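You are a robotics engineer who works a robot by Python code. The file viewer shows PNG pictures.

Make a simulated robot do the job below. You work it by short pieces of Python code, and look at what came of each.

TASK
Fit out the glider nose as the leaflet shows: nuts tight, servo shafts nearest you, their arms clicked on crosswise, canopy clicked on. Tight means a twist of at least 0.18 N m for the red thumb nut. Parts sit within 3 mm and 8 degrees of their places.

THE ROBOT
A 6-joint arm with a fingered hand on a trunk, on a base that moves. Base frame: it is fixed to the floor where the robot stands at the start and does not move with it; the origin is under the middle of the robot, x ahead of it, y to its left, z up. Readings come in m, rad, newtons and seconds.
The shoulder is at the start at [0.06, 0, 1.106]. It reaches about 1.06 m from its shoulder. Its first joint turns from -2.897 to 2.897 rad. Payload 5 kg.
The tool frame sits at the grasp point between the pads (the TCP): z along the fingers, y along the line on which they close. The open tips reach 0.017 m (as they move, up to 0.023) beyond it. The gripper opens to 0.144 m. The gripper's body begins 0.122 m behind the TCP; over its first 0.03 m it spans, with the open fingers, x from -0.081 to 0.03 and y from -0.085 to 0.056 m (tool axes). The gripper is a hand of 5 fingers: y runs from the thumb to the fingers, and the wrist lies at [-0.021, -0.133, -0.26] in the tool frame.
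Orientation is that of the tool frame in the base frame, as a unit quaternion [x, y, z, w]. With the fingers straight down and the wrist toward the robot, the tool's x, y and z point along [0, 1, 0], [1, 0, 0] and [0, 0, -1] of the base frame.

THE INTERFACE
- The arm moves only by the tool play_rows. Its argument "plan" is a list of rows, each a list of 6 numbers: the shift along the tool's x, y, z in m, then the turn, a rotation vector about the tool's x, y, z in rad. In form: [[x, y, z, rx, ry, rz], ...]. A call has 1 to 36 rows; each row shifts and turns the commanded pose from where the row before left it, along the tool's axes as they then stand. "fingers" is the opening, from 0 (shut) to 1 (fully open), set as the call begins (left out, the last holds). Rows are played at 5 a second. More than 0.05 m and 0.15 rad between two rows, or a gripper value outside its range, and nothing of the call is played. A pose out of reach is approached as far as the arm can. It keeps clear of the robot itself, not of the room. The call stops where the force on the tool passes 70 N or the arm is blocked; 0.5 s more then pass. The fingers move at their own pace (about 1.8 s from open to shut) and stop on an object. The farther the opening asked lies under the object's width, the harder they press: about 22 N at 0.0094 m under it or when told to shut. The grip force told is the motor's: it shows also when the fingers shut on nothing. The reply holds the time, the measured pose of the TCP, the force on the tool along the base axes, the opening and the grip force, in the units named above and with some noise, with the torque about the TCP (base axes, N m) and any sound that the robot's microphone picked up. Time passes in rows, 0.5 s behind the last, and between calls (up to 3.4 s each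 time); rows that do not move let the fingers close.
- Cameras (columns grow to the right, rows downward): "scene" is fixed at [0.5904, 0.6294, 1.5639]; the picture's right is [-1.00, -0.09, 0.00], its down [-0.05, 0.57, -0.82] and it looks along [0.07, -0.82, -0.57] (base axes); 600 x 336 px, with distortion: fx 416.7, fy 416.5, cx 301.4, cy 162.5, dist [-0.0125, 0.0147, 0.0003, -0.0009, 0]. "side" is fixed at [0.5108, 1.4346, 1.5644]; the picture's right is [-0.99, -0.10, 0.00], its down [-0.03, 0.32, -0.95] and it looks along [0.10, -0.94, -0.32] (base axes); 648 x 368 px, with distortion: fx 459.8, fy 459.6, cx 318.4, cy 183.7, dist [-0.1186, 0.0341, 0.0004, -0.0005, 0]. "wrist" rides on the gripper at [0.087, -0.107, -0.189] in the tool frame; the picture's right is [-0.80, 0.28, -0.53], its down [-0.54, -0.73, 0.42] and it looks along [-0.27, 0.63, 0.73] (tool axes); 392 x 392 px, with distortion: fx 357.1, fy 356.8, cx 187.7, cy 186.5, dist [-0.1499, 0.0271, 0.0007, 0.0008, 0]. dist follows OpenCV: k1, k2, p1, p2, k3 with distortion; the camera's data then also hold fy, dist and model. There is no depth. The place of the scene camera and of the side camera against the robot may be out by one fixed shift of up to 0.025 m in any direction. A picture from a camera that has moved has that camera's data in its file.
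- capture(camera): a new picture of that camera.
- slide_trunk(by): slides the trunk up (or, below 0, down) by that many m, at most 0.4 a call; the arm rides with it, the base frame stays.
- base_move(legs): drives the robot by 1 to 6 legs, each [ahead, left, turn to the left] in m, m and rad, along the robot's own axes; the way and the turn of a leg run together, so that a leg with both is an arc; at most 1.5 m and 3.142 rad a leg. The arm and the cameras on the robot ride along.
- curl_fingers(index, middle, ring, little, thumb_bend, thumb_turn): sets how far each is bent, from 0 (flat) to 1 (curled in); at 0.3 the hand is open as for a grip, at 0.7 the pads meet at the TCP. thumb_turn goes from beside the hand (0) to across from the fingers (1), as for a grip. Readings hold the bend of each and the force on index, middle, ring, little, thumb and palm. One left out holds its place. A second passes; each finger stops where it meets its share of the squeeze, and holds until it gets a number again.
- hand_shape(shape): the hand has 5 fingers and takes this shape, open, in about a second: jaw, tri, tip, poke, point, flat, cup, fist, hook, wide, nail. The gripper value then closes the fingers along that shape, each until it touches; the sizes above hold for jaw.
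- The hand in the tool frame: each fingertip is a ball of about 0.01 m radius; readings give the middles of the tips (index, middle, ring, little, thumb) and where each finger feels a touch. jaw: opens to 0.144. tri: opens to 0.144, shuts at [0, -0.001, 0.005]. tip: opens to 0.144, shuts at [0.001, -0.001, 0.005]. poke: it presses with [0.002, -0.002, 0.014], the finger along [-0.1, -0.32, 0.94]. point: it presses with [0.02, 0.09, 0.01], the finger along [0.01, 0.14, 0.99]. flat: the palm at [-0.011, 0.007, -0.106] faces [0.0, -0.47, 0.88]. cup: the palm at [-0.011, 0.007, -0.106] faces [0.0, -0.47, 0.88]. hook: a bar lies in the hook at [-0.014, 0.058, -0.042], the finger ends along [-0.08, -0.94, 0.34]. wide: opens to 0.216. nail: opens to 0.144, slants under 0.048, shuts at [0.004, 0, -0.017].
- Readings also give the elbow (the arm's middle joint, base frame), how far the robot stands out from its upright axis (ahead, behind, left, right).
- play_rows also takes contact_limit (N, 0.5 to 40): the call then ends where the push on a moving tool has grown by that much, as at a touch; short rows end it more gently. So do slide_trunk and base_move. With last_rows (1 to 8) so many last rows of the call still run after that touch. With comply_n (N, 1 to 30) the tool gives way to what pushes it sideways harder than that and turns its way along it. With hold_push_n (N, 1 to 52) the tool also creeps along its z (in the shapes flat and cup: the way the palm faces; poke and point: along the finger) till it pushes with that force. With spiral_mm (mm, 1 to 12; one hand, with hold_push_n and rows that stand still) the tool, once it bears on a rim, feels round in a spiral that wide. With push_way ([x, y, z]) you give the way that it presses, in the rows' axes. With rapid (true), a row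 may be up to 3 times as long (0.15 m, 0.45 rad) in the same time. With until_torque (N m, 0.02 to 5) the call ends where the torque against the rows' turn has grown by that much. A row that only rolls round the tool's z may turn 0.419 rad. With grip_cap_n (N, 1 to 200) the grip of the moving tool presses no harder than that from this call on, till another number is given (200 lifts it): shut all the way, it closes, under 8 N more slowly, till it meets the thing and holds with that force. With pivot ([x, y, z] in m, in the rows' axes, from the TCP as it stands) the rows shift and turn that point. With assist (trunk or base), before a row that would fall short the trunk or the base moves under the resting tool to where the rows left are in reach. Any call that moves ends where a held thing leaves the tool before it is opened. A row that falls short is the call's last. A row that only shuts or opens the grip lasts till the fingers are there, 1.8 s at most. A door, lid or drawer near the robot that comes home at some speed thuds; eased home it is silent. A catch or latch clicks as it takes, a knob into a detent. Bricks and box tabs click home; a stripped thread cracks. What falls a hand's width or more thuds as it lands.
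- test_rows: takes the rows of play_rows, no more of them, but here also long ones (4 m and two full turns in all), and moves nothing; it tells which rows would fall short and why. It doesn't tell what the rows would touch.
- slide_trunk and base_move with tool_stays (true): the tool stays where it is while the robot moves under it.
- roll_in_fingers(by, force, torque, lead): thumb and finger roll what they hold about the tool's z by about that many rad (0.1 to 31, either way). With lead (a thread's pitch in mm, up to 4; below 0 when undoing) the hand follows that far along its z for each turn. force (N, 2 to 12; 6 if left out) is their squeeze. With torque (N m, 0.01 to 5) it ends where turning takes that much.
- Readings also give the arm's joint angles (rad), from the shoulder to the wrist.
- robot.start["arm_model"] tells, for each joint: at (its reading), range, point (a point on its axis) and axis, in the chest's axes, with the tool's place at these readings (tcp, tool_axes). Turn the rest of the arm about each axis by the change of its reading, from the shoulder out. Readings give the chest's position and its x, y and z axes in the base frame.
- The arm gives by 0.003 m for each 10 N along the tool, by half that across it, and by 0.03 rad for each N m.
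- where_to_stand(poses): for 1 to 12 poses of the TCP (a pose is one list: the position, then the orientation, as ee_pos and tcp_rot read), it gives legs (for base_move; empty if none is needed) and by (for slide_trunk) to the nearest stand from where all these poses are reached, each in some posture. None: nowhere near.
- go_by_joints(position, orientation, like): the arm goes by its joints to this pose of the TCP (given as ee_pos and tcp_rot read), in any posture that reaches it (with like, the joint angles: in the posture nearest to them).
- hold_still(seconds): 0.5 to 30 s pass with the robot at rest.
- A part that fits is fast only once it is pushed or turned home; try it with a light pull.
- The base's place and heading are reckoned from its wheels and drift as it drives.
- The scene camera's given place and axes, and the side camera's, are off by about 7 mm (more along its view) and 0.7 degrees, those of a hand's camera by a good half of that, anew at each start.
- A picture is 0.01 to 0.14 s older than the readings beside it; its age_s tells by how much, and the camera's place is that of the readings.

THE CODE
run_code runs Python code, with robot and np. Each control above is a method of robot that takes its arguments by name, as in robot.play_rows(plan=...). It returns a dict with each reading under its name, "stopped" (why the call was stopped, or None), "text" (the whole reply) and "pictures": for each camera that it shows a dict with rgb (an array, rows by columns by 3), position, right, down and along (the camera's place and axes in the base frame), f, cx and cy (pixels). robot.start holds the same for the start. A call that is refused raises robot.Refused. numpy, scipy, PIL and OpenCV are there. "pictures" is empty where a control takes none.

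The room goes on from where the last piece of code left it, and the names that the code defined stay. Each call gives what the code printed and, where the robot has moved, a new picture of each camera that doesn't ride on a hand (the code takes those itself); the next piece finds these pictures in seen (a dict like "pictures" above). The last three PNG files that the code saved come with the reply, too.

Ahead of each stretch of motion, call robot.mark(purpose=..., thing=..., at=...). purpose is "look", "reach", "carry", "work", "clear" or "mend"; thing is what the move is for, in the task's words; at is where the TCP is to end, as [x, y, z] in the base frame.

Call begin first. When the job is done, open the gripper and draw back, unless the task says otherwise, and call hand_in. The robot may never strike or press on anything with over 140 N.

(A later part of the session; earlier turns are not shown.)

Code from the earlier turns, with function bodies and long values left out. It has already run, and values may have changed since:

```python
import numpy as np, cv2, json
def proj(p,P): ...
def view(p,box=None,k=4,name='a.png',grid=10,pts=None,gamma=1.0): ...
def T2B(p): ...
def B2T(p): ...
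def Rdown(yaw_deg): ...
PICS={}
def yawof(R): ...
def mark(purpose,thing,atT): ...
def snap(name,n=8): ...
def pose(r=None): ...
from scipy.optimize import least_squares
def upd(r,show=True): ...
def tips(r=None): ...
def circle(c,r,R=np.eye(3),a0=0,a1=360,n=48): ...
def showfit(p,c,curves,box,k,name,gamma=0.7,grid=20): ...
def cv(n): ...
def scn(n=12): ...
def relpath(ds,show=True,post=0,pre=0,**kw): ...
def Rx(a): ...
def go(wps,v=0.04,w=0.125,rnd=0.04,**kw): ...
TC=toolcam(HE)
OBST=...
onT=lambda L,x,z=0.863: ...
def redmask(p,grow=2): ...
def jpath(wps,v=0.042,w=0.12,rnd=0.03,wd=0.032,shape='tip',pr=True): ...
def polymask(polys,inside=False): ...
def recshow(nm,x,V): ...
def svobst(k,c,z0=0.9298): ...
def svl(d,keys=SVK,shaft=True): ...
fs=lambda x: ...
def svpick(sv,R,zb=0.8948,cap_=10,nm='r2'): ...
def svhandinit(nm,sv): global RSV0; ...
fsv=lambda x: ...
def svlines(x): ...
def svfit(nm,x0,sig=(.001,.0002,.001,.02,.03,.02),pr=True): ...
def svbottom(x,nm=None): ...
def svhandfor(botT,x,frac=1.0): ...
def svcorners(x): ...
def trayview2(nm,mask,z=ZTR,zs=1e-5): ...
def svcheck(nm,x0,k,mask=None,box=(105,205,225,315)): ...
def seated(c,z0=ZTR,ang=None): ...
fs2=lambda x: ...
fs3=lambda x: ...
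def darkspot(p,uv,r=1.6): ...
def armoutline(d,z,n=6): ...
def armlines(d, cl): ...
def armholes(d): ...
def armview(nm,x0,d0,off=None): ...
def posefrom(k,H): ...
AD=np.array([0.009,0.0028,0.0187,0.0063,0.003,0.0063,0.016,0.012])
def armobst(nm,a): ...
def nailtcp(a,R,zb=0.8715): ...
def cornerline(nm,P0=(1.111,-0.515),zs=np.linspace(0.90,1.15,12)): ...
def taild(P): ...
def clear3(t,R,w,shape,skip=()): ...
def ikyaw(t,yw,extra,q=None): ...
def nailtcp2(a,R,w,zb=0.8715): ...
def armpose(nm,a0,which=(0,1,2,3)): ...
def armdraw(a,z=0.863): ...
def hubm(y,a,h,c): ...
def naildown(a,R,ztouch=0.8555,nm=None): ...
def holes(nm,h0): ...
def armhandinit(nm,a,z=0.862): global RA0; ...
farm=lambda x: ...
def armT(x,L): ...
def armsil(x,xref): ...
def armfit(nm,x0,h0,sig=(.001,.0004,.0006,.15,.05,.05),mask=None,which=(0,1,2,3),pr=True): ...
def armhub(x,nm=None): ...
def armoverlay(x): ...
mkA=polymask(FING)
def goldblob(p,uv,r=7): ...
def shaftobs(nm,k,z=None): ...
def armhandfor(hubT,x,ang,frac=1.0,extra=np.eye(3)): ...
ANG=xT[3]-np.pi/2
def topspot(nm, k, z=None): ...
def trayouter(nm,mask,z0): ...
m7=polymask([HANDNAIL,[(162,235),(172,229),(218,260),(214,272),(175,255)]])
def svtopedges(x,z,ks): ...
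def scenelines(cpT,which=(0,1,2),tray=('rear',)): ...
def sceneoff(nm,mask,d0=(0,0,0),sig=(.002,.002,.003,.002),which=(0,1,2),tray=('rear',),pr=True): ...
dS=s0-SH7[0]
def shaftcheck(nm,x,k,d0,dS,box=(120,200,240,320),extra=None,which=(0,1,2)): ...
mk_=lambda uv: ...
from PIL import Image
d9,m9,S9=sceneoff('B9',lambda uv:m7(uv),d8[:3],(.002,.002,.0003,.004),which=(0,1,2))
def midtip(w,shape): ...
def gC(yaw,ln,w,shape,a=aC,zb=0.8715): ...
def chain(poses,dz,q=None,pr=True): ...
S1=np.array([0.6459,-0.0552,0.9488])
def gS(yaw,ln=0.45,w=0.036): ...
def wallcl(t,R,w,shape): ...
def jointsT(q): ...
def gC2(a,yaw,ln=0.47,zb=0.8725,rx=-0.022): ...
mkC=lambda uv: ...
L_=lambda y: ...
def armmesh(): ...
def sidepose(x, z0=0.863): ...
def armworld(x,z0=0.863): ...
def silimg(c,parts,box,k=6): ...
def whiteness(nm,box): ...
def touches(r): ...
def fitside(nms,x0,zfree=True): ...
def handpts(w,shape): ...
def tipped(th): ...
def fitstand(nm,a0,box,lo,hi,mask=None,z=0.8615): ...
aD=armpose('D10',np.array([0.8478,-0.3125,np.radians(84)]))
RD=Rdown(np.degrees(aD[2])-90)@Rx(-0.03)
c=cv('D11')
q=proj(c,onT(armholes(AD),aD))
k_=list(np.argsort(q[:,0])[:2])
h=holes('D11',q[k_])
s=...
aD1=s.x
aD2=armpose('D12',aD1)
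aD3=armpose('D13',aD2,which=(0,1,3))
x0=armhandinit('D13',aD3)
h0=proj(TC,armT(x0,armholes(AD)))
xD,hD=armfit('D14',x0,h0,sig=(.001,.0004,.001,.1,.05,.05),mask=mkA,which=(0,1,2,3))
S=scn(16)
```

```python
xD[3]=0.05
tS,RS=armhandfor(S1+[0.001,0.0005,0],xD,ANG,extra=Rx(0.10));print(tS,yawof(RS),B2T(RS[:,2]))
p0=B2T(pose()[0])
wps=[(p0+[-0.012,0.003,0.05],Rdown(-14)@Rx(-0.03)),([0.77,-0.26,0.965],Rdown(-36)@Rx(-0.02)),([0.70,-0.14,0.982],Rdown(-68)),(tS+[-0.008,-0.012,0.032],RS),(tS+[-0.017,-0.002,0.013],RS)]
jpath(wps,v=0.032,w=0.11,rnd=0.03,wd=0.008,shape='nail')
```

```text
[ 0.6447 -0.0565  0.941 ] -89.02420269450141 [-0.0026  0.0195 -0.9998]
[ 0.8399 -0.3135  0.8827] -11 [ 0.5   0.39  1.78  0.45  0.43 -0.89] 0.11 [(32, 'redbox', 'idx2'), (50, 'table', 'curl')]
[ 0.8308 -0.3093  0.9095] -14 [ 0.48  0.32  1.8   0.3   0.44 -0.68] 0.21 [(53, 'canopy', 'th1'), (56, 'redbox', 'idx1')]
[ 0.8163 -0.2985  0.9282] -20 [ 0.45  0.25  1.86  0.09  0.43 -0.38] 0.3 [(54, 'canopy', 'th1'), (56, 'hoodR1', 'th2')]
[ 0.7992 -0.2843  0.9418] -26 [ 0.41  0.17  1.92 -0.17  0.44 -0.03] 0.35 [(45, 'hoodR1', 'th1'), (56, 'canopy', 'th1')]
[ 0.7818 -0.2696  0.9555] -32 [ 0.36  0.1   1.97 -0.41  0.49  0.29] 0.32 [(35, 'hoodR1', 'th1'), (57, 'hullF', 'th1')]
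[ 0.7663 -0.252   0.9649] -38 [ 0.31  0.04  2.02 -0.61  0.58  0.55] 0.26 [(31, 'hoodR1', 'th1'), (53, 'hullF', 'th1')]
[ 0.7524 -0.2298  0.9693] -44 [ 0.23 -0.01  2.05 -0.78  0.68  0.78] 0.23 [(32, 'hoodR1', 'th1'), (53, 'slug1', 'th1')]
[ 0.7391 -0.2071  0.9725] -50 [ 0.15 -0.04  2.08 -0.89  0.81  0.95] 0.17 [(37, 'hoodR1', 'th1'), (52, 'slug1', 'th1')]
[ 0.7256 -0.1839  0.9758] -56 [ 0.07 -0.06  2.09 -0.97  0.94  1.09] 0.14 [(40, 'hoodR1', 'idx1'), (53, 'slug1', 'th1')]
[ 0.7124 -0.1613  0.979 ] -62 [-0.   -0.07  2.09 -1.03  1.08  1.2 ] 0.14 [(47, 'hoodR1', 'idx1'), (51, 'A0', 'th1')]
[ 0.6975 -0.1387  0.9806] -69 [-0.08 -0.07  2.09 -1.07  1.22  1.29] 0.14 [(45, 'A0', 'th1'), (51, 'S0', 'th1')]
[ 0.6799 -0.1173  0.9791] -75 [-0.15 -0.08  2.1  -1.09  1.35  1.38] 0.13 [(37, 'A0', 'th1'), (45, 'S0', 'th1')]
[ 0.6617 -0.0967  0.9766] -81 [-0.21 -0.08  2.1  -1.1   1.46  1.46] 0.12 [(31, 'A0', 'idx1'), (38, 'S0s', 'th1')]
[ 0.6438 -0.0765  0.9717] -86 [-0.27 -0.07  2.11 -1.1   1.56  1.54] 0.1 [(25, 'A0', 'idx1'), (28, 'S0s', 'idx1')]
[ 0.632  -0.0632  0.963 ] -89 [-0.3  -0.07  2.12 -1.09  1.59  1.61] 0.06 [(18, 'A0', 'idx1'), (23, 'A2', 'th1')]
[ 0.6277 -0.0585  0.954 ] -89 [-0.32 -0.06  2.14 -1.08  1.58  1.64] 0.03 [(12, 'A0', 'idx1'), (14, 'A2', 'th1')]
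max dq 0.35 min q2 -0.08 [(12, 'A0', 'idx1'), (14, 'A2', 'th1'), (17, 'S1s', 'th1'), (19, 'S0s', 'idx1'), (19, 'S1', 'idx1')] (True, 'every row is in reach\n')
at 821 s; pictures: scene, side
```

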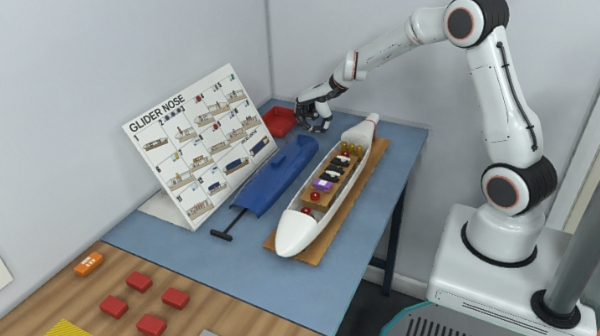

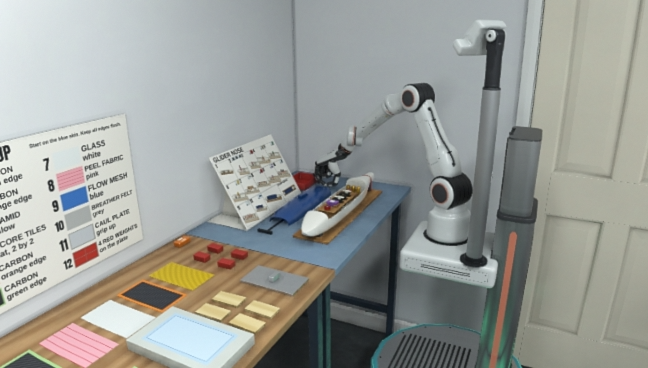

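```python
out=[]
for nm,dd in (('B4',(0.0026,0.0018,-0.0007)),('B9',d9[:3])):
    rm=redmask(PICS[nm],2)
    d_,m_,S_=sceneoff(nm,lambda uv:m7(uv)&~rm(uv),dd,(.002,.002,.0003,.002))
    s=S_[1]+dS;c=cv(nm);q=proj(c,T2B(s))[0];print(nm,s,q)
    b=(int(q[0])-16,int(q[1])-16,int(q[0])+16,int(q[1])+16)
    showfit(PICS[nm],c,[circle(T2B(s),0.0031,np.eye(3),n=24),circle(T2B(s-[0,0,0.0045]),0.0031,np.eye(3),n=12),T2B(s)[None]],b,20,'t.png',gamma=0.7,grid=5);out.append(np.array(Image.open('t.png').convert('RGB')))
# same drawing for the front shaft, which took its arm without a touch
d_,m_,S_=sceneoff('B4',m7,(0.0026,0.0018,-0.0007),(.002,.002,.0003,.002));s=S_[2]+dS;c=cv('B4');q=proj(c,T2B(s))[0];b=(int(q[0])-16,int(q[1])-16,int(q[0])+16,int(q[1])+16)
showfit(PICS['B4'],c,[circle(T2B(s),0.0031,np.eye(3),n=24),circle(T2B(s-[0,0,0.0045]),0.0031,np.eye(3),n=12),T2B(s)[None]],b,20,'t.png',gamma=0.7,grid=5);out.append(np.array(Image.open('t.png').convert('RGB')))
Image.fromarray(np.hstack(out)).save('a.png')
```

```text
fit [ 0.0025  0.0014 -0.0011  0.0014] sd [0.0001 0.0002 0.0002 0.0013] n 111 med px 0.25058606108660736
B4 [ 0.6477 -0.0535  0.9483] [171.8377 208.5853]
fit [ 0.0019  0.0008 -0.0009  0.0044] sd [0.0001 0.0002 0.0002 0.0014] n 94 med px 0.20649466790000323
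B9 [ 0.6472 -0.0541  0.9485] [176.5071 224.329 ]
fit [ 0.0025  0.0014 -0.0011  0.0014] sd [0.0001 0.0002 0.0002 0.0013] n 115 med px 0.25714513616300344
at 821 s; pictures: t.png, a.png
```

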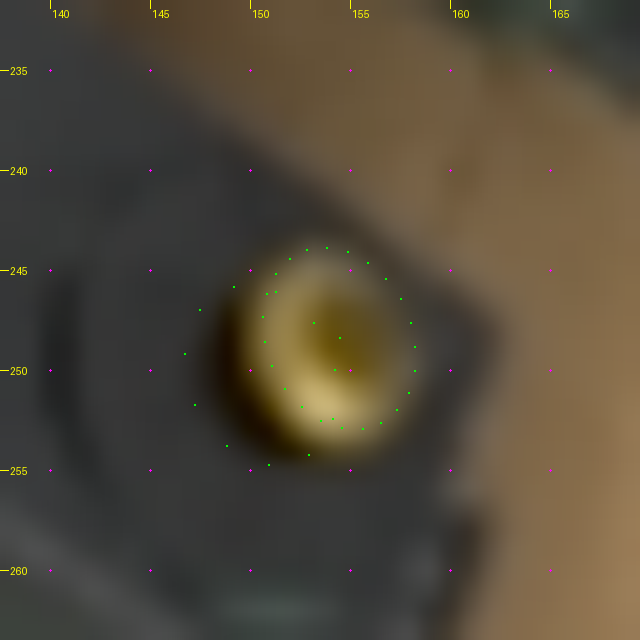

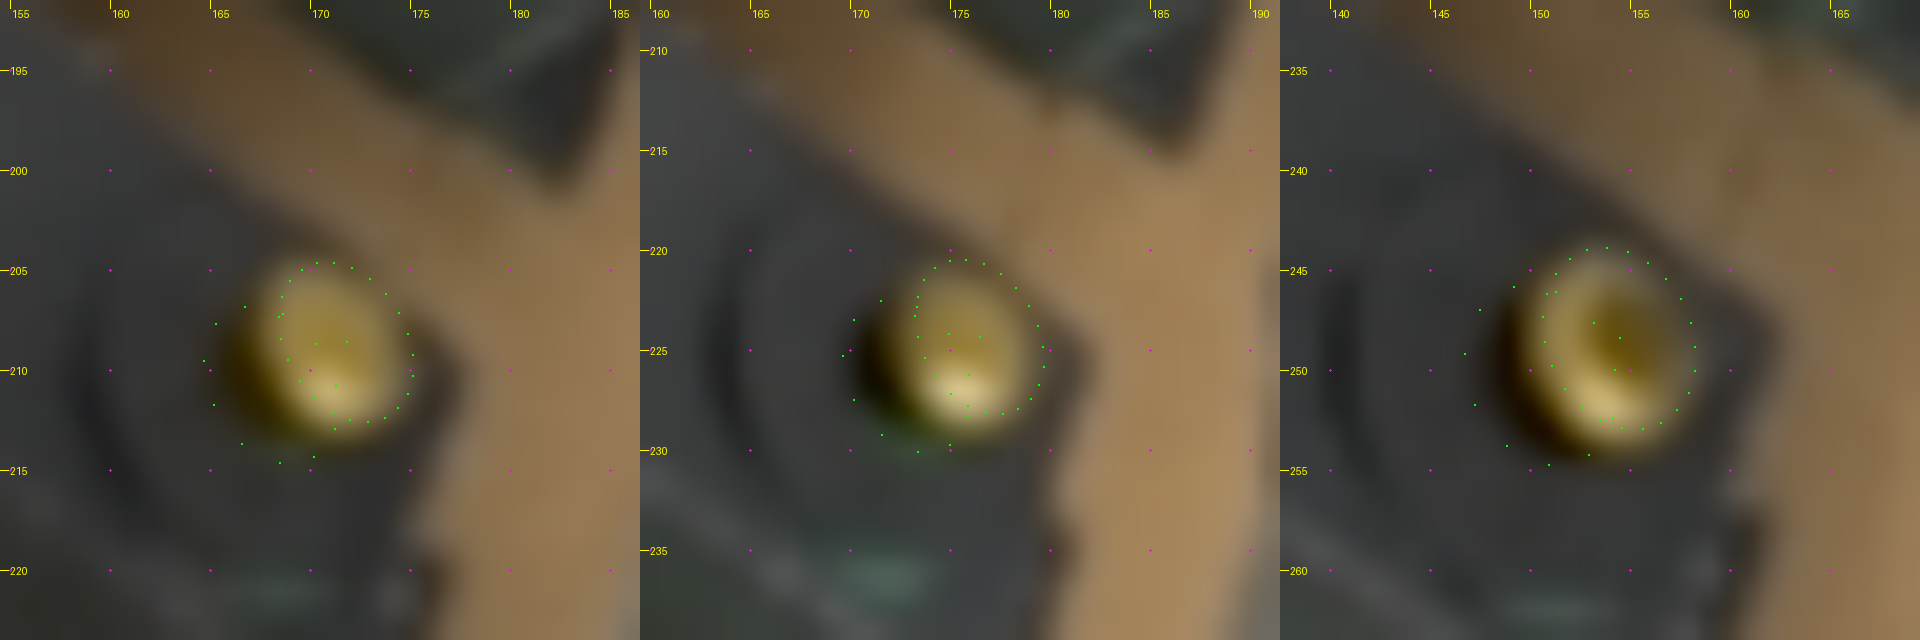

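```python
p0=B2T(pose()[0])
wA=[(p0+[-0.014,0.003,0.05],Rdown(-15)@Rx(-0.03)),([0.785,-0.255,0.952],Rdown(-38)@Rx(-0.02)),([0.765,-0.14,0.965],Rdown(-72)),([0.742,-0.068,0.968],RS)]
wB=[(tS+[0.02,-0.001,0.022],RS),(tS+[0.0,0,0.007],RS)]
jpath(wA+wB,v=0.028,w=0.085,rnd=0.03,wd=0.008,shape='nail',pr=False)
mark('carry','servo arm',tS)
r=go(wA,v=0.028,w=0.085,rnd=0.03);snap('D15',6);h5=holes('D15',hD);print(h5-hD)
if not r['stopped'] and np.abs(h5-hD).max()<1.2 and r['grip_width']>0.0068:
    r=go(wB,v=0.02,w=0.085,rnd=0.02);snap('D16')
    xD1,hD1=armfit('D16',xD,h5,sig=(.001,.0004,.001,.05,.05,.05),mask=mkA,which=(0,1,2,3));print(hD1-hD)
    d,s_,hb=shaftcheck('D16',xD1,1,np.array([0.002,0.001,-0.0008,0]),dS,box=(110,170,260,320))
else: showfit(PICS['D15'],TC,armoverlay(xD),(130,190,260,310),7,'a.png',gamma=0.8)
```

```text
max dq 0.30 min q2 -0.01 [(8, 'A0', 'idx1'), (8, 'A2', 'th1'), (8, 'S1s', 'idx1'), (11, 'S2s', 'th1'), (12, 'S1', 'idx1')] (True, 'every row is in reach\n')
t826.0 T [ 0.7427 -0.069   0.9686] yaw -88.7 z [-0.    0.02] F [ 0.  -1.2 -1. ] Tq [ 0.    0.   -0.01] w 0.0071 gf 3.1 ff [2.4, 0.1, 0.0, 0.0, 2.4, 0.1] 
    ['touch: [[0.0031, 0.0062, -0.0142], -, -, -, [0.0026, -0.0079, -0.0141]]']
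[[-1.0195  1.0317]
 [-0.9961  1.0779]
 [-1.1124  0.7935]
 [-1.112   1.045 ]]
t827.8 T [ 0.6445 -0.0572  0.9468] yaw -89.2 z [0.002 0.015] F [-0.3  0.3 -0.4] Tq [-0.    0.01 -0.02] w 0.0071 gf 3.5 ff [2.4, 0.0, 0.1, 0.0, 2.2, 0.0] 
    ['touch: [[0.0025, 0.005, -0.0144], -, -, -, [0.0033, -0.0077, -0.0141]]']
D16 arm [ 0.0022 -0.0016 -0.0154  0.0185 -0.0064 -0.0215] sd [0.0003 0.0003 0.0005 0.0289 0.0076 0.0057] n 22
[[-1.0924  1.1406]
 [-1.0316  1.1191]
 [-1.1216  0.7813]
 [-1.113   1.0276]]
fit [ 0.0016  0.0012 -0.0008  0.0024] sd [0.0001 0.0002 0.0002 0.0016] n 54 med px 0.18326561026871843
shaft [ 0.6468 -0.0538  0.9487] hub [ 0.6467 -0.0553  0.9535] off mm [-0.1 -1.5  4.9] axis [-0.008 -0.064  0.998] ang 0.3
at 828 s; pictures: scene, side, a.png
```

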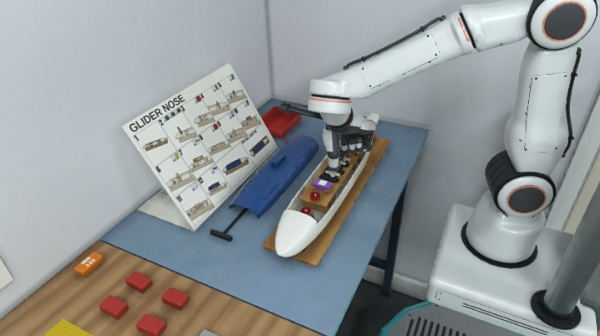

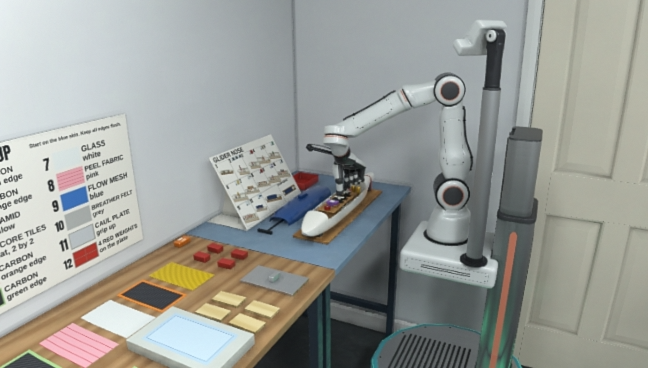

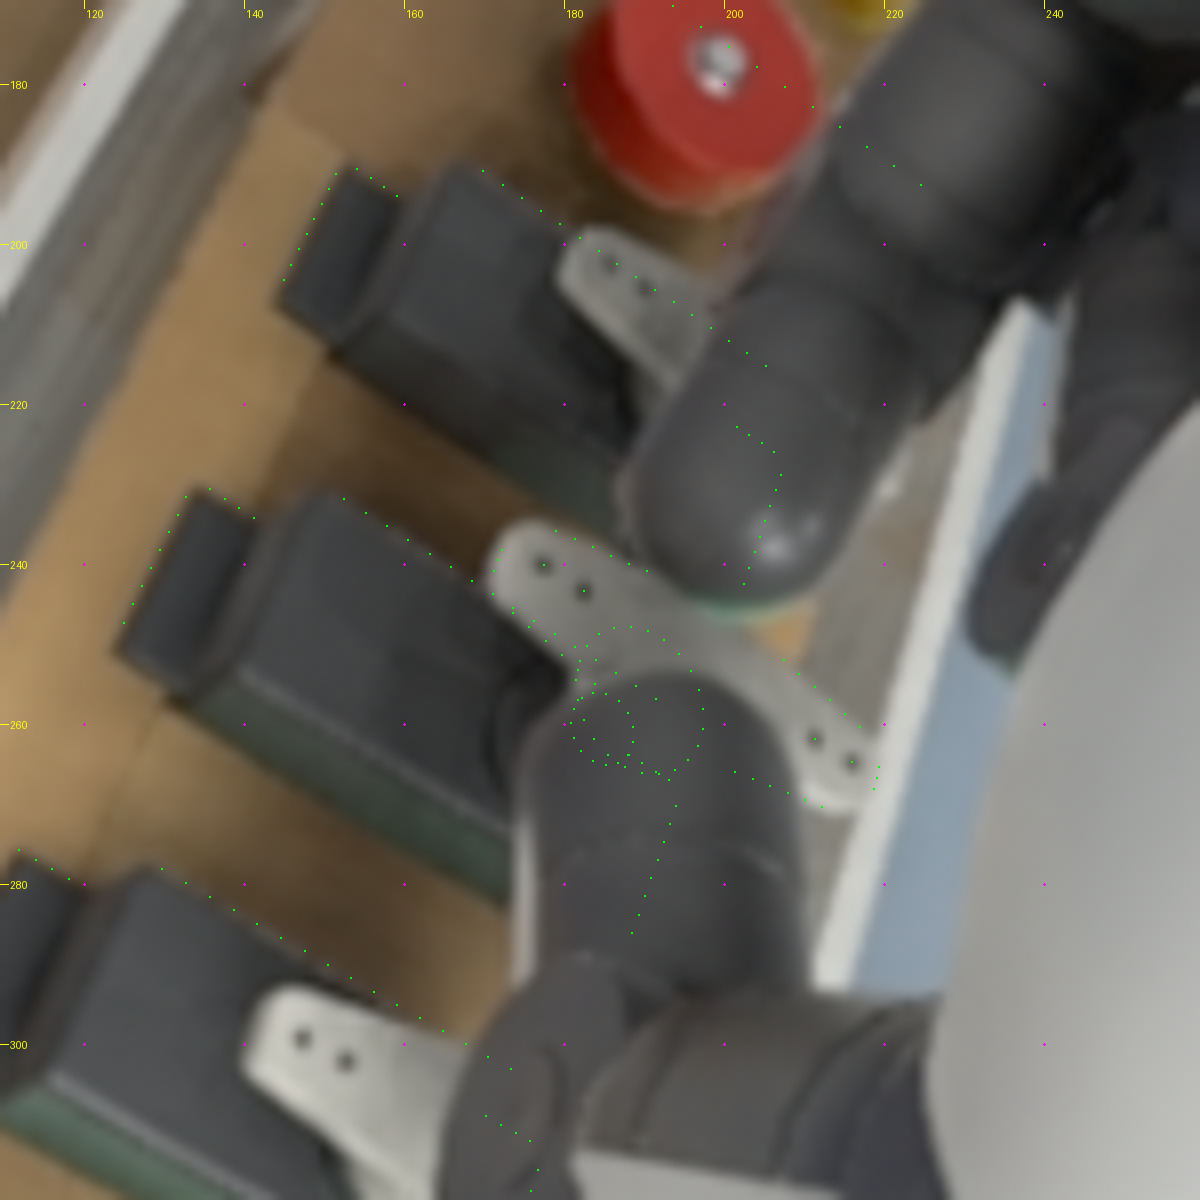

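```python
xD,hD=xD1,hD1
r=relpath([[0,0.0007,-0.0015],[0.0001,0.0007,-0.0013],[0,0.0001,-0.0008]],contact_limit=2);snap('D17')
xD1,hD1=armfit('D17',xD,hD,sig=(.001,.0004,.001,.05,.05,.05),mask=mkA,which=(0,1,2,3));print((hD1-hD).round(2).tolist())
d,s_,hb=shaftcheck('D17',xD1,1,d,dS,box=(130,190,250,310))
```

```text
t828.9 T [ 0.6433 -0.0549  0.9431] yaw -89.2 z [-0.001  0.015] F [-0.1  0.9  0.3] Tq [-0.01  0.01  0.01] w 0.0071 gf 3.0 ff [2.3, 0.0, 0.0, 0.1, 2.1, 0.0] 
    ['touch: [[0.0031, 0.005, -0.0138], -, -, -, [0.0031, -0.0079, -0.0141]]']
D17 arm [ 0.0023 -0.0018 -0.0156  0.0102 -0.0089 -0.0202] sd [0.0003 0.0003 0.0005 0.0289 0.0076 0.0057] n 23
[[-0.01, -0.0], [0.02, 0.0], [0.0, 0.01], [-0.0, -0.01]]
fit [ 0.0015  0.0017 -0.0008  0.0013] sd [0.0001 0.0002 0.0002 0.0017] n 53 med px 0.18649537100162414
shaft [ 0.6468 -0.0532  0.9487] hub [ 0.6456 -0.0529  0.9501] off mm [-1.2  0.4  1.5] axis [-0.008 -0.056  0.998] ang 0.3
at 829 s; pictures: scene, side, a.png
```

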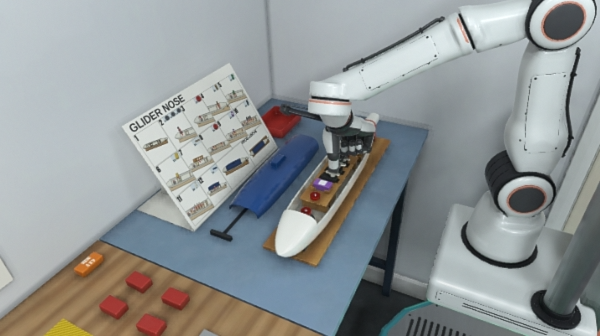

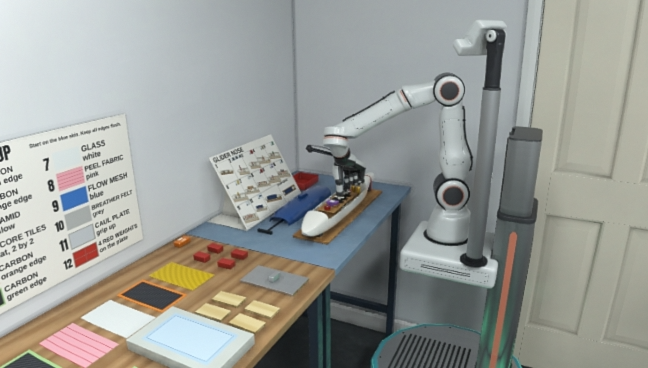

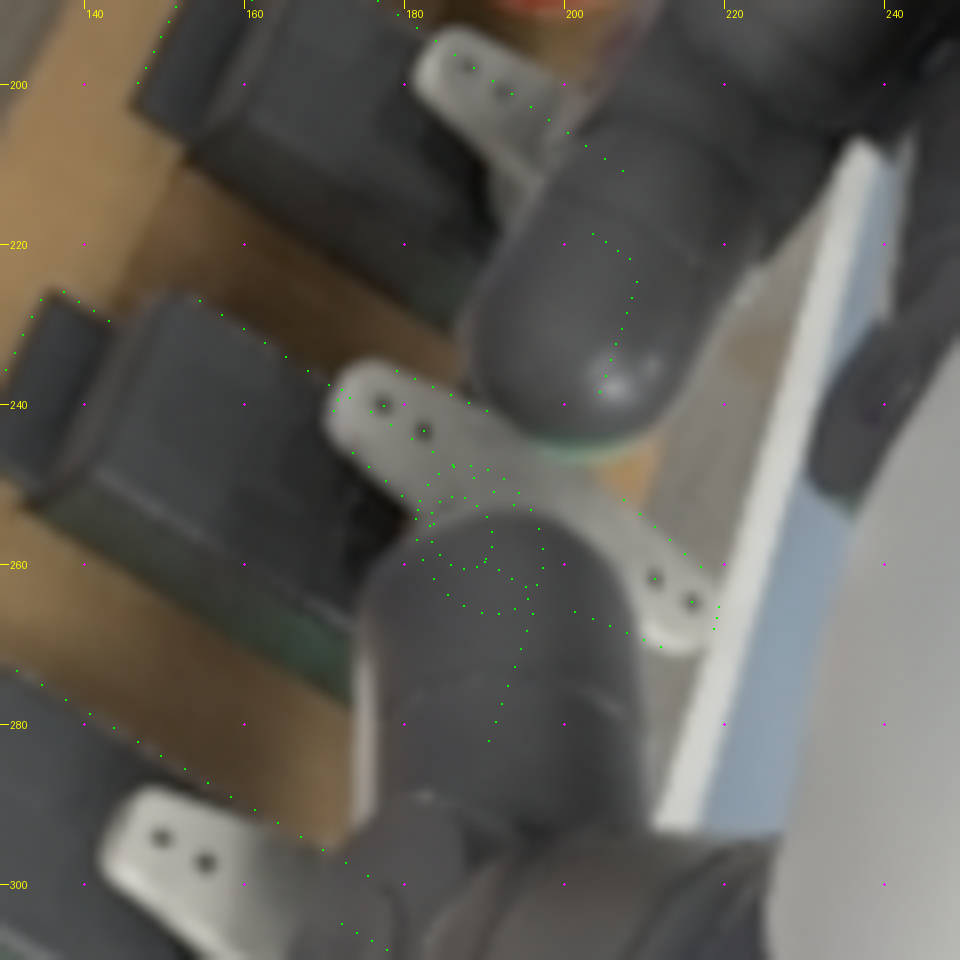

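```python
r=relpath([[0.0005,-0.0003,-0.0003],[0.0004,-0.0002,-0.0002]],contact_limit=2);snap('D18')
xD1,hD1=armfit('D18',xD,hD,sig=(.001,.0004,.001,.05,.05,.05),mask=mkA,which=(0,1,2,3));print((hD1-hD).round(2).tolist())
d,s_,hb=shaftcheck('D18',xD1,1,d,dS,box=(130,190,250,310))
```

```text
t829.8 T [ 0.6441 -0.0558  0.9428] yaw -89.2 z [-0.001  0.016] F [-0.9 -0.2  0.2] Tq [-0.    0.01 -0.03] w 0.0071 gf 2.9 ff [2.4, 0.0, 0.0, 0.0, 2.2, 0.0] 
    ['touch: [[0.003, 0.0049, -0.0139], -, -, -, [0.0026, -0.0084, -0.0145]]']
D18 arm [ 0.0022 -0.0018 -0.0156  0.0126 -0.0084 -0.0207] sd [0.0003 0.0003 0.0005 0.0288 0.0079 0.0058] n 20
[[-0.01, -0.01], [0.02, 0.02], [0.01, 0.02], [-0.01, 0.02]]
fit [ 0.0018  0.0013 -0.0007 -0.    ] sd [0.0001 0.0002 0.0002 0.0017] n 56 med px 0.25907544089756585
shaft [ 0.6471 -0.0536  0.9487] hub [ 0.6464 -0.0537  0.9497] off mm [-0.6 -0.1  1. ] axis [-0.007 -0.059  0.998] ang 0.4
at 830 s; pictures: scene, side, a.png
```

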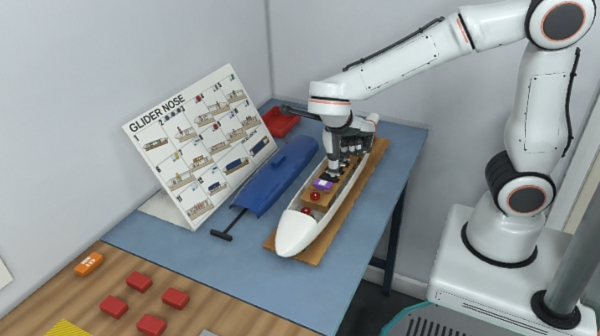

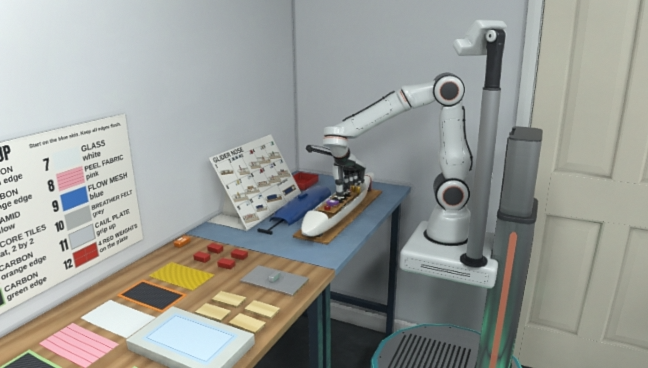

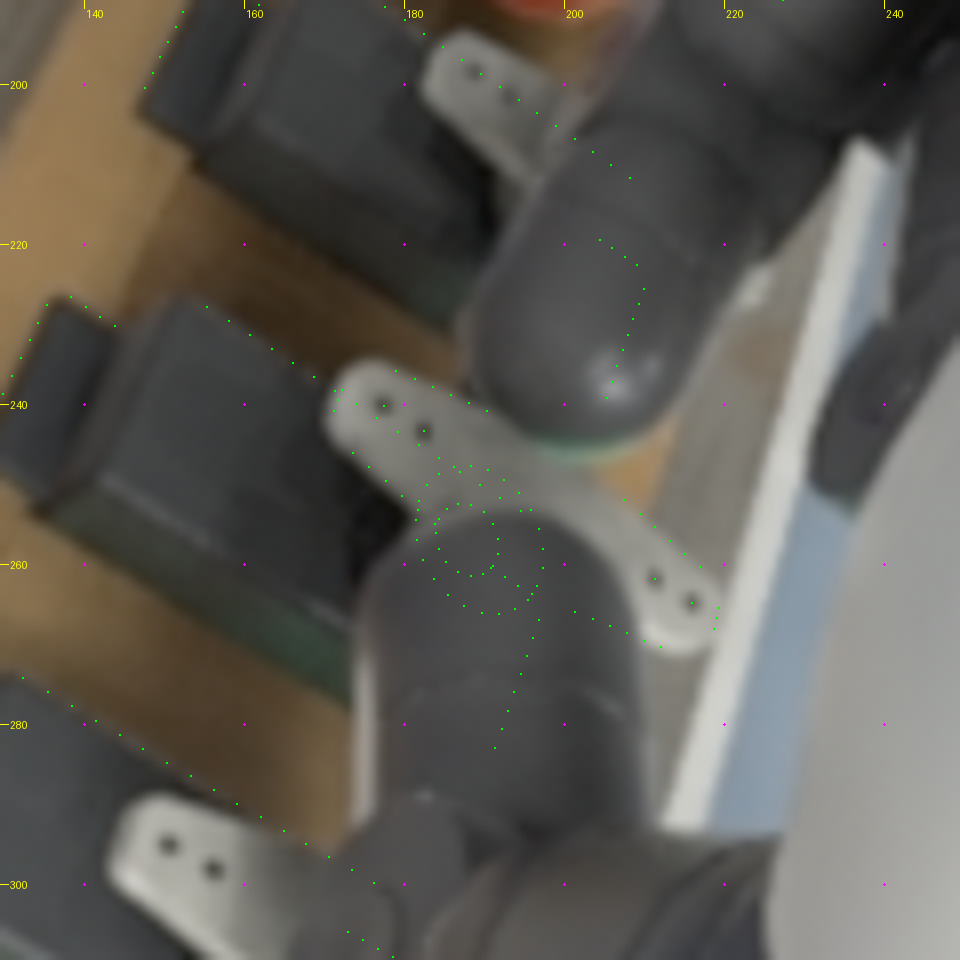

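```python
mark('work','servo arm',B2T(pose()[0])-[0,0,0.005])
r=relpath([[0.0001,-0.0001,-0.0008]]+[[0,0,-0.0008]]*6,contact_limit=1.8);snap('D19')
print(holes('D19',hD)-hD)
xD1,hD1=armfit('D19',xD,hD,sig=(.001,.0004,.001,.1,.05,.05),mask=mkA,which=(0,1,2,3))
d,s_,hb=shaftcheck('D19',xD1,1,d,dS,box=(130,190,250,310))
```

```text
t831.5 T [ 0.645  -0.0552  0.9405] yaw -89.2 z [0.    0.012] F [-0.2  1.1  1.9] Tq [-0.08  0.    0.03] w 0.0066 gf 3.2 ff [4.6, 0.0, 0.0, 0.0, 2.5, 0.0] STOP:stopped in row 6: the force on the tool changed by as much as was asked; the commanded pose now lies on the row's line, as far along as the tool got
    ['touch: [[0.0031, 0.0147, -0.011], -, -, -, [0.0031, -0.0068, -0.0129]]', "stopped in row 6: the force on the tool changed by as much as was asked; the commanded pose now lies on the row's line, as far along as the tool got"]
[[ 0.7262 -0.7509]
 [ 0.5865 -0.6196]
 [-0.1787 -0.4845]
 [-0.0984 -0.4482]]
D19 arm [ 0.0024 -0.0015 -0.016   0.112  -0.0402 -0.0114] sd [0.0003 0.0003 0.0005 0.0296 0.007  0.0058] n 23
fit [ 0.002   0.0014 -0.0007  0.0024] sd [0.0001 0.0002 0.0002 0.0015] n 54 med px 0.2192230005005306
shaft [ 0.6472 -0.0535  0.9487] hub [ 0.6477 -0.0525  0.9479] off mm [ 0.5  1.  -0.9] axis [-0.038 -0.155  0.987] ang 0.7
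at 832 s; pictures: scene, side, a.png
```

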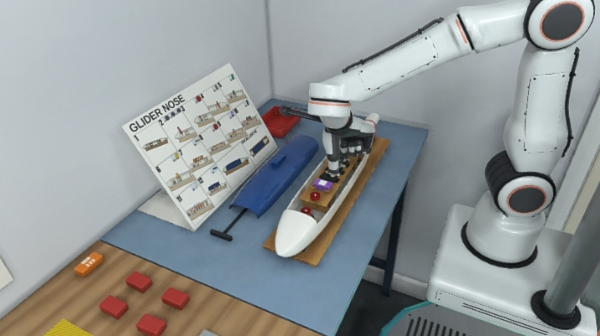

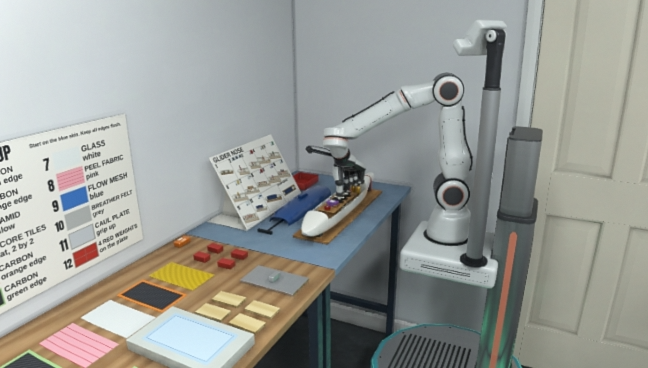

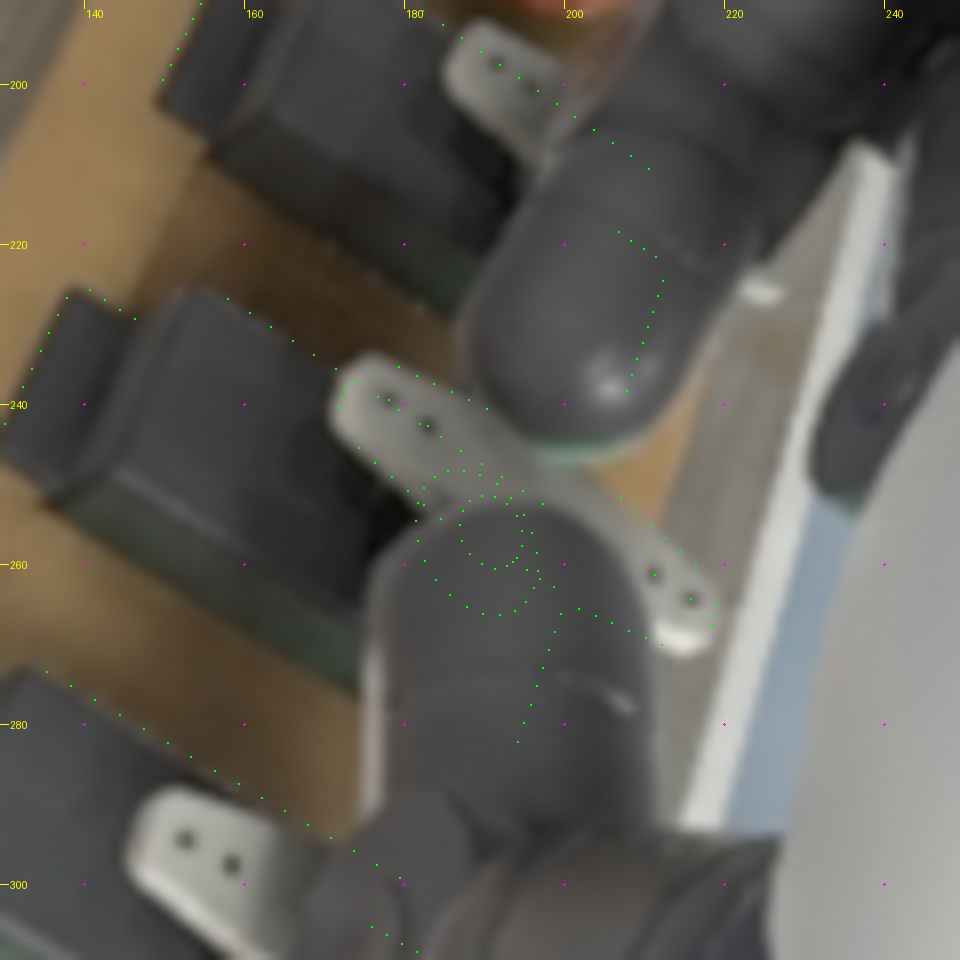

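```python
snap('D19b',32)
out=[]
for nm,x_ in (('D18',xD),('D19b',xD1),('B7',None)):
    showfit(PICS[nm],TC,[],(164,228,224,278),10,'t.png',gamma=0.55,grid=10);out.append(np.array(Image.open('t.png').convert('RGB')))
Image.fromarray(np.hstack(out)).save('a.png')
for sg in (0.001,0.05,0.15):
    x_,h_=armfit('D19b',xD,hD1,sig=(.001,.0004,.001,sg,.05,.05),mask=mkA,which=(0,1,2,3),pr=True);hb_,ax_,an_=armhub(x_,'D19b');print(((hb_-s_)*1000).round(1),ax_.round(3))
pp,RR=pose();print([c_ for c_ in clear3(B2T(pp)-[0.001,0.001,0],RR,0.0066,'nail') if c_[1] in('A0','A2')])
print(r['text'])
```

```text
D19b arm [ 0.0023 -0.0015 -0.0159  0.0186 -0.0388 -0.0131] sd [0.0003 0.0003 0.0005 0.001  0.0072 0.0055] n 21
[ 0.4  0.1 -1.1] [-0.039 -0.062  0.997]
D19b arm [ 0.0023 -0.0015 -0.0159  0.0895 -0.0398 -0.0117] sd [0.0003 0.0003 0.0005 0.0266 0.007  0.0057] n 23
[ 0.4  0.8 -1. ] [-0.038 -0.133  0.99 ]
D19b arm [ 0.0024 -0.0015 -0.016   0.1194 -0.0404 -0.0111] sd [0.0003 0.0003 0.0005 0.0283 0.0069 0.0058] n 23
[ 0.5  1.1 -0.9] [-0.038 -0.162  0.986]
[(0, 'A2', 'th1'), (2, 'A0', 'idx1')]
t: 831.5
ee_pos: [0.5852, -0.2783, 0.9397]
tcp_rot: [0.985, -0.171, 0.001, -0.005]
ft_force: [0.2, 1.1, 1.9]
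ft_torque: [-0.07, 0.03, 0.03]
grip_width: 0.0066
gripper_force: 3.2
shape: nail
bend: [0.74, 0.97, 0.99, 1.0, 0.53, 1.0]
finger forces: [4.6, 0.0, 0.0, 0.0, 2.5, 0.0]
fingertips: [[0.0045, 0.0131, -0.0143], [-0.0119, -0.0047, -0.0763], [-0.0355, -0.008, -0.0867], [-0.0506, -0.0102, -0.0953], [0.0033, -0.0161, -0.0174]]
touch: [[0.0031, 0.0147, -0.011], -, -, -, [0.0031, -0.0068, -0.0129]]
joint angles: [-0.311, -0.002, 0.0, 2.115, -1.082, 1.543, 1.672]
elbow: [0.235, -0.1304, 1.3831]
joints allow a turn about the tool's z of: [2.269, -1.222]
trunk travel left (down, up): [-0.436, 0.154]
robot x, y, heading: [0.142, -0.1086, -0.359]
stands out: [0.577, 0.319, 0.319, 0.319]
chest position: [0.1414, -0.1065, 1.0268]
chest axes: [[0.936, -0.352, -0.0005], [0.352, 0.936, -0.0006], [0.0007, 0.0004, 1.0]]
stopped in row 6: the force on the tool changed by as much as was asked; the commanded pose now lies on the row's line, as far along as the tool got
at 832 s; pictures: t.png, a.png
```

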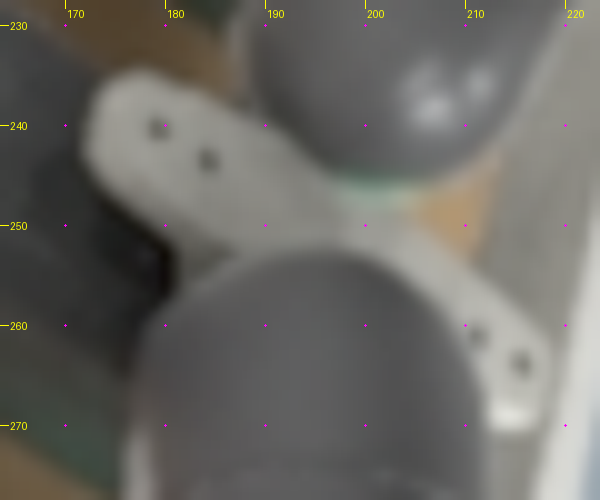

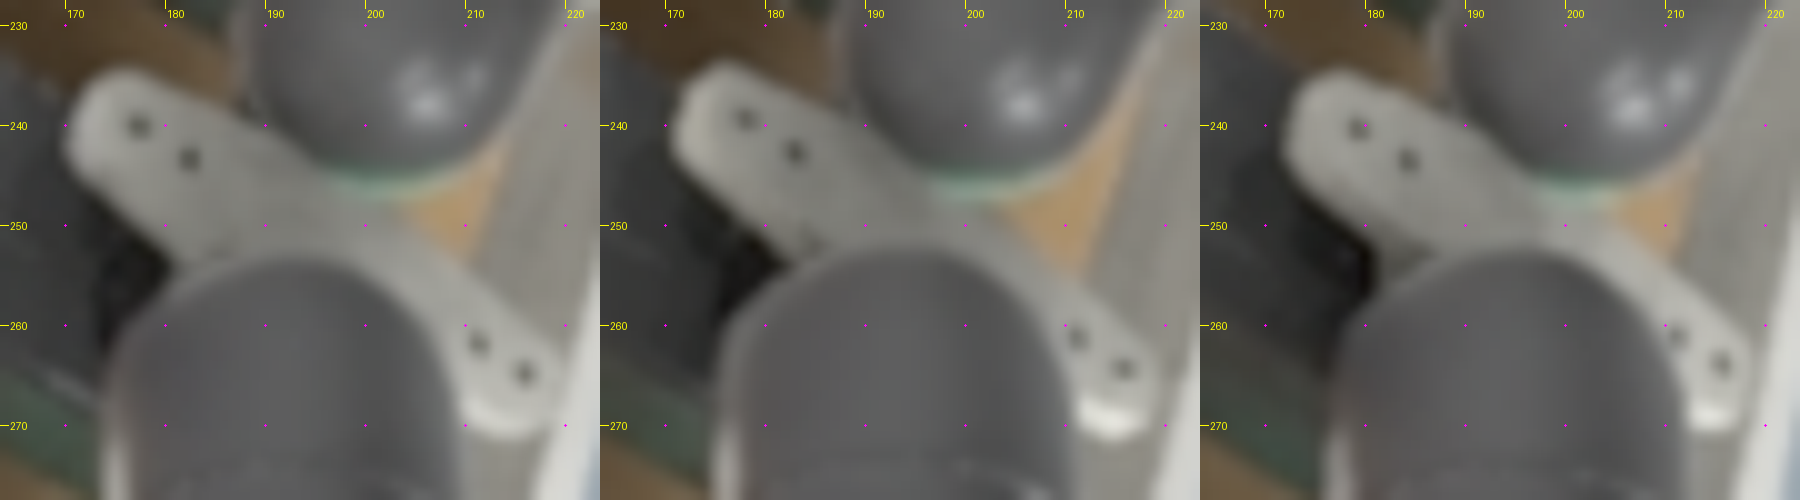

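```python
r=relpath([[0,0,0],[0,0,0.0008]],fingers=0.013/0.144);snap('D20',12)
out=[]
for nm in ('D19b','D20'):
    showfit(PICS[nm],TC,[],(150,215,230,290),9,'t.png',gamma=0.55,grid=10);out.append(np.array(Image.open('t.png').convert('RGB')))
Image.fromarray(np.hstack(out)).save('a.png')
```

```text
t833.0 T [ 0.6446 -0.0563  0.9418] yaw -89.1 z [-0.004  0.017] F [1.1 1.5 2.1] Tq [-0.08  0.04  0.04] w 0.0121 gf 0.1 ff [2.4, 0.0, 0.1, 0.0, 0.0, 0.1] 
    ['touch: [[0.0021, 0.0333, -0.0112], -, -, -, -]']
at 833 s; pictures: scene, side, t.png, a.png
```

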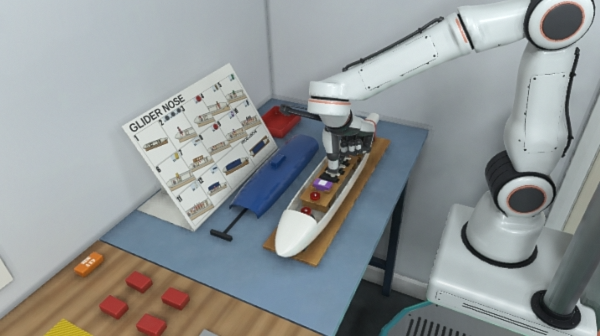

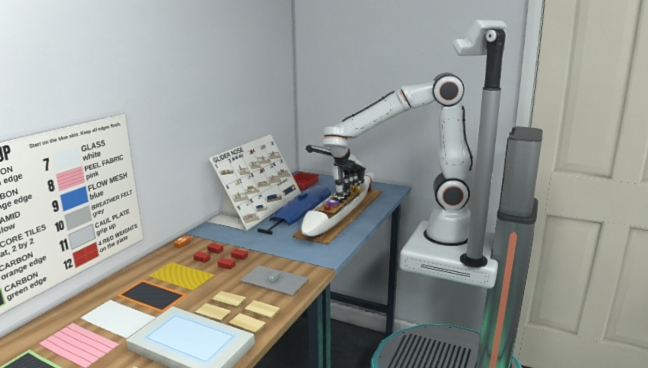

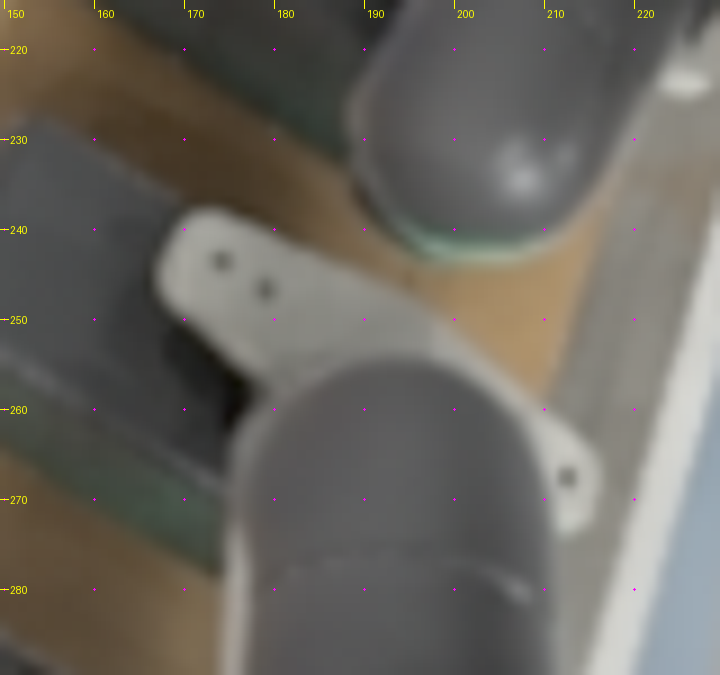

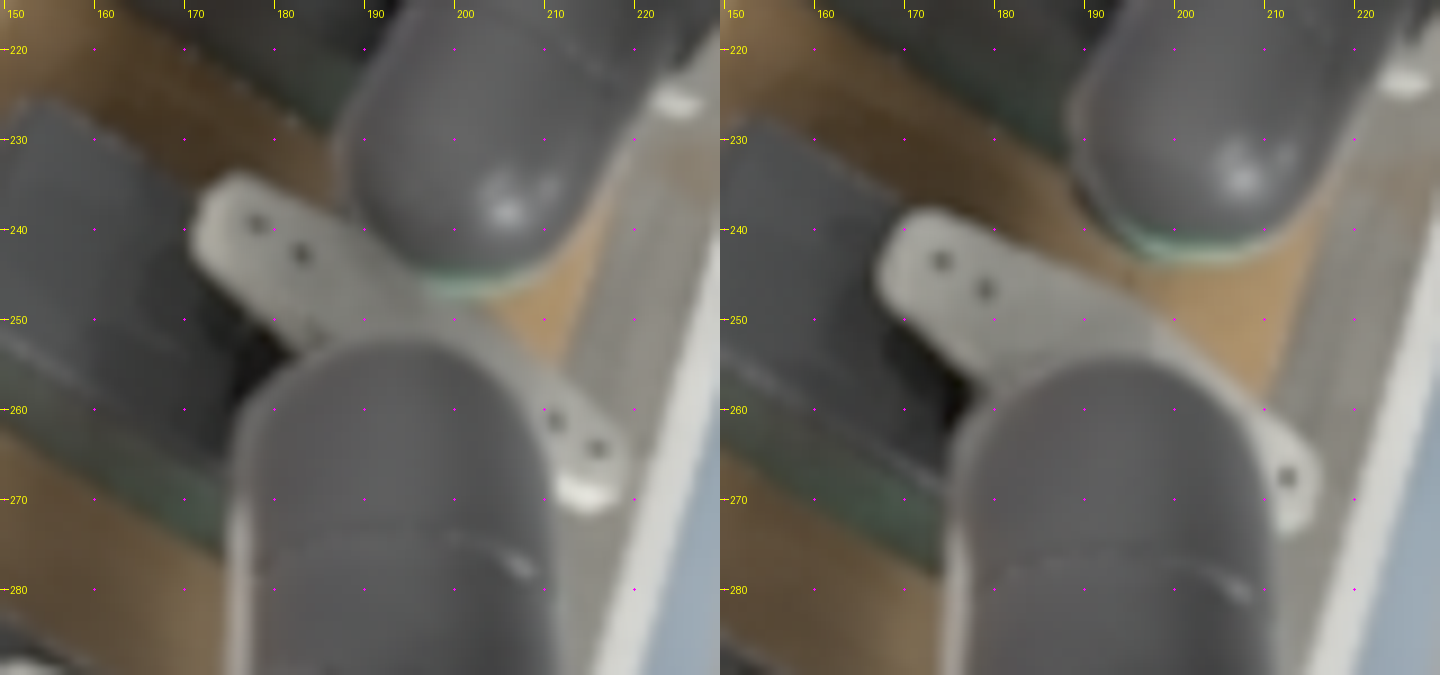

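```python
h20=np.array([[174.2,243.5],[179,246.8],[212.6,267.5]])
x20,h20=armfit('D20',xD+[0,-0.001,0.003,-0.06,0,0],h20,sig=(.001,.001,.003,.1,.05,.05),mask=lambda uv:mkA(uv)&(uv[:,0]<200),which=(0,1,3))
d,s_,hb=shaftcheck('D20',x20,1,d,dS,box=(130,190,250,310))
mark('work','servo arm',B2T(pose()[0])+[0,0,0.008])
r=relpath([[0,0.0003,0.002],[0,0.0003,0.004],[0,0,0.006],[0,0,0.005]]);snap('D21',12)
view(PICS['D21'],(110,170,250,330),7,'b.png',grid=20,gamma=0.7)
```

```text
D20 arm [ 0.0024 -0.0033 -0.0126 -0.0462 -0.0135 -0.0104] sd [0.0005 0.0007 0.0011 0.0486 0.013  0.0085] n 14
fit [ 0.001   0.0016 -0.0007  0.001 ] sd [0.0001 0.0002 0.0003 0.0015] n 51 med px 0.3481882988704471
shaft [ 0.6463 -0.0534  0.9488] hub [ 0.6471 -0.0532  0.9457] off mm [ 0.8  0.2 -3.1] axis [-0.011 -0.001  1.   ] ang 1.0
t834.3 T [ 0.6445 -0.0548  0.9578] yaw -89.2 z [-0.004  0.019] F [ 0.6 -0.3 -0.9] Tq [-0.01  0.02  0.03] w 0.0136 gf 0.0 ff [0.0, 0.0, 0.0, 0.0, 0.0, 0.0]
at 834 s; pictures: scene, side, a.png, b.png
```

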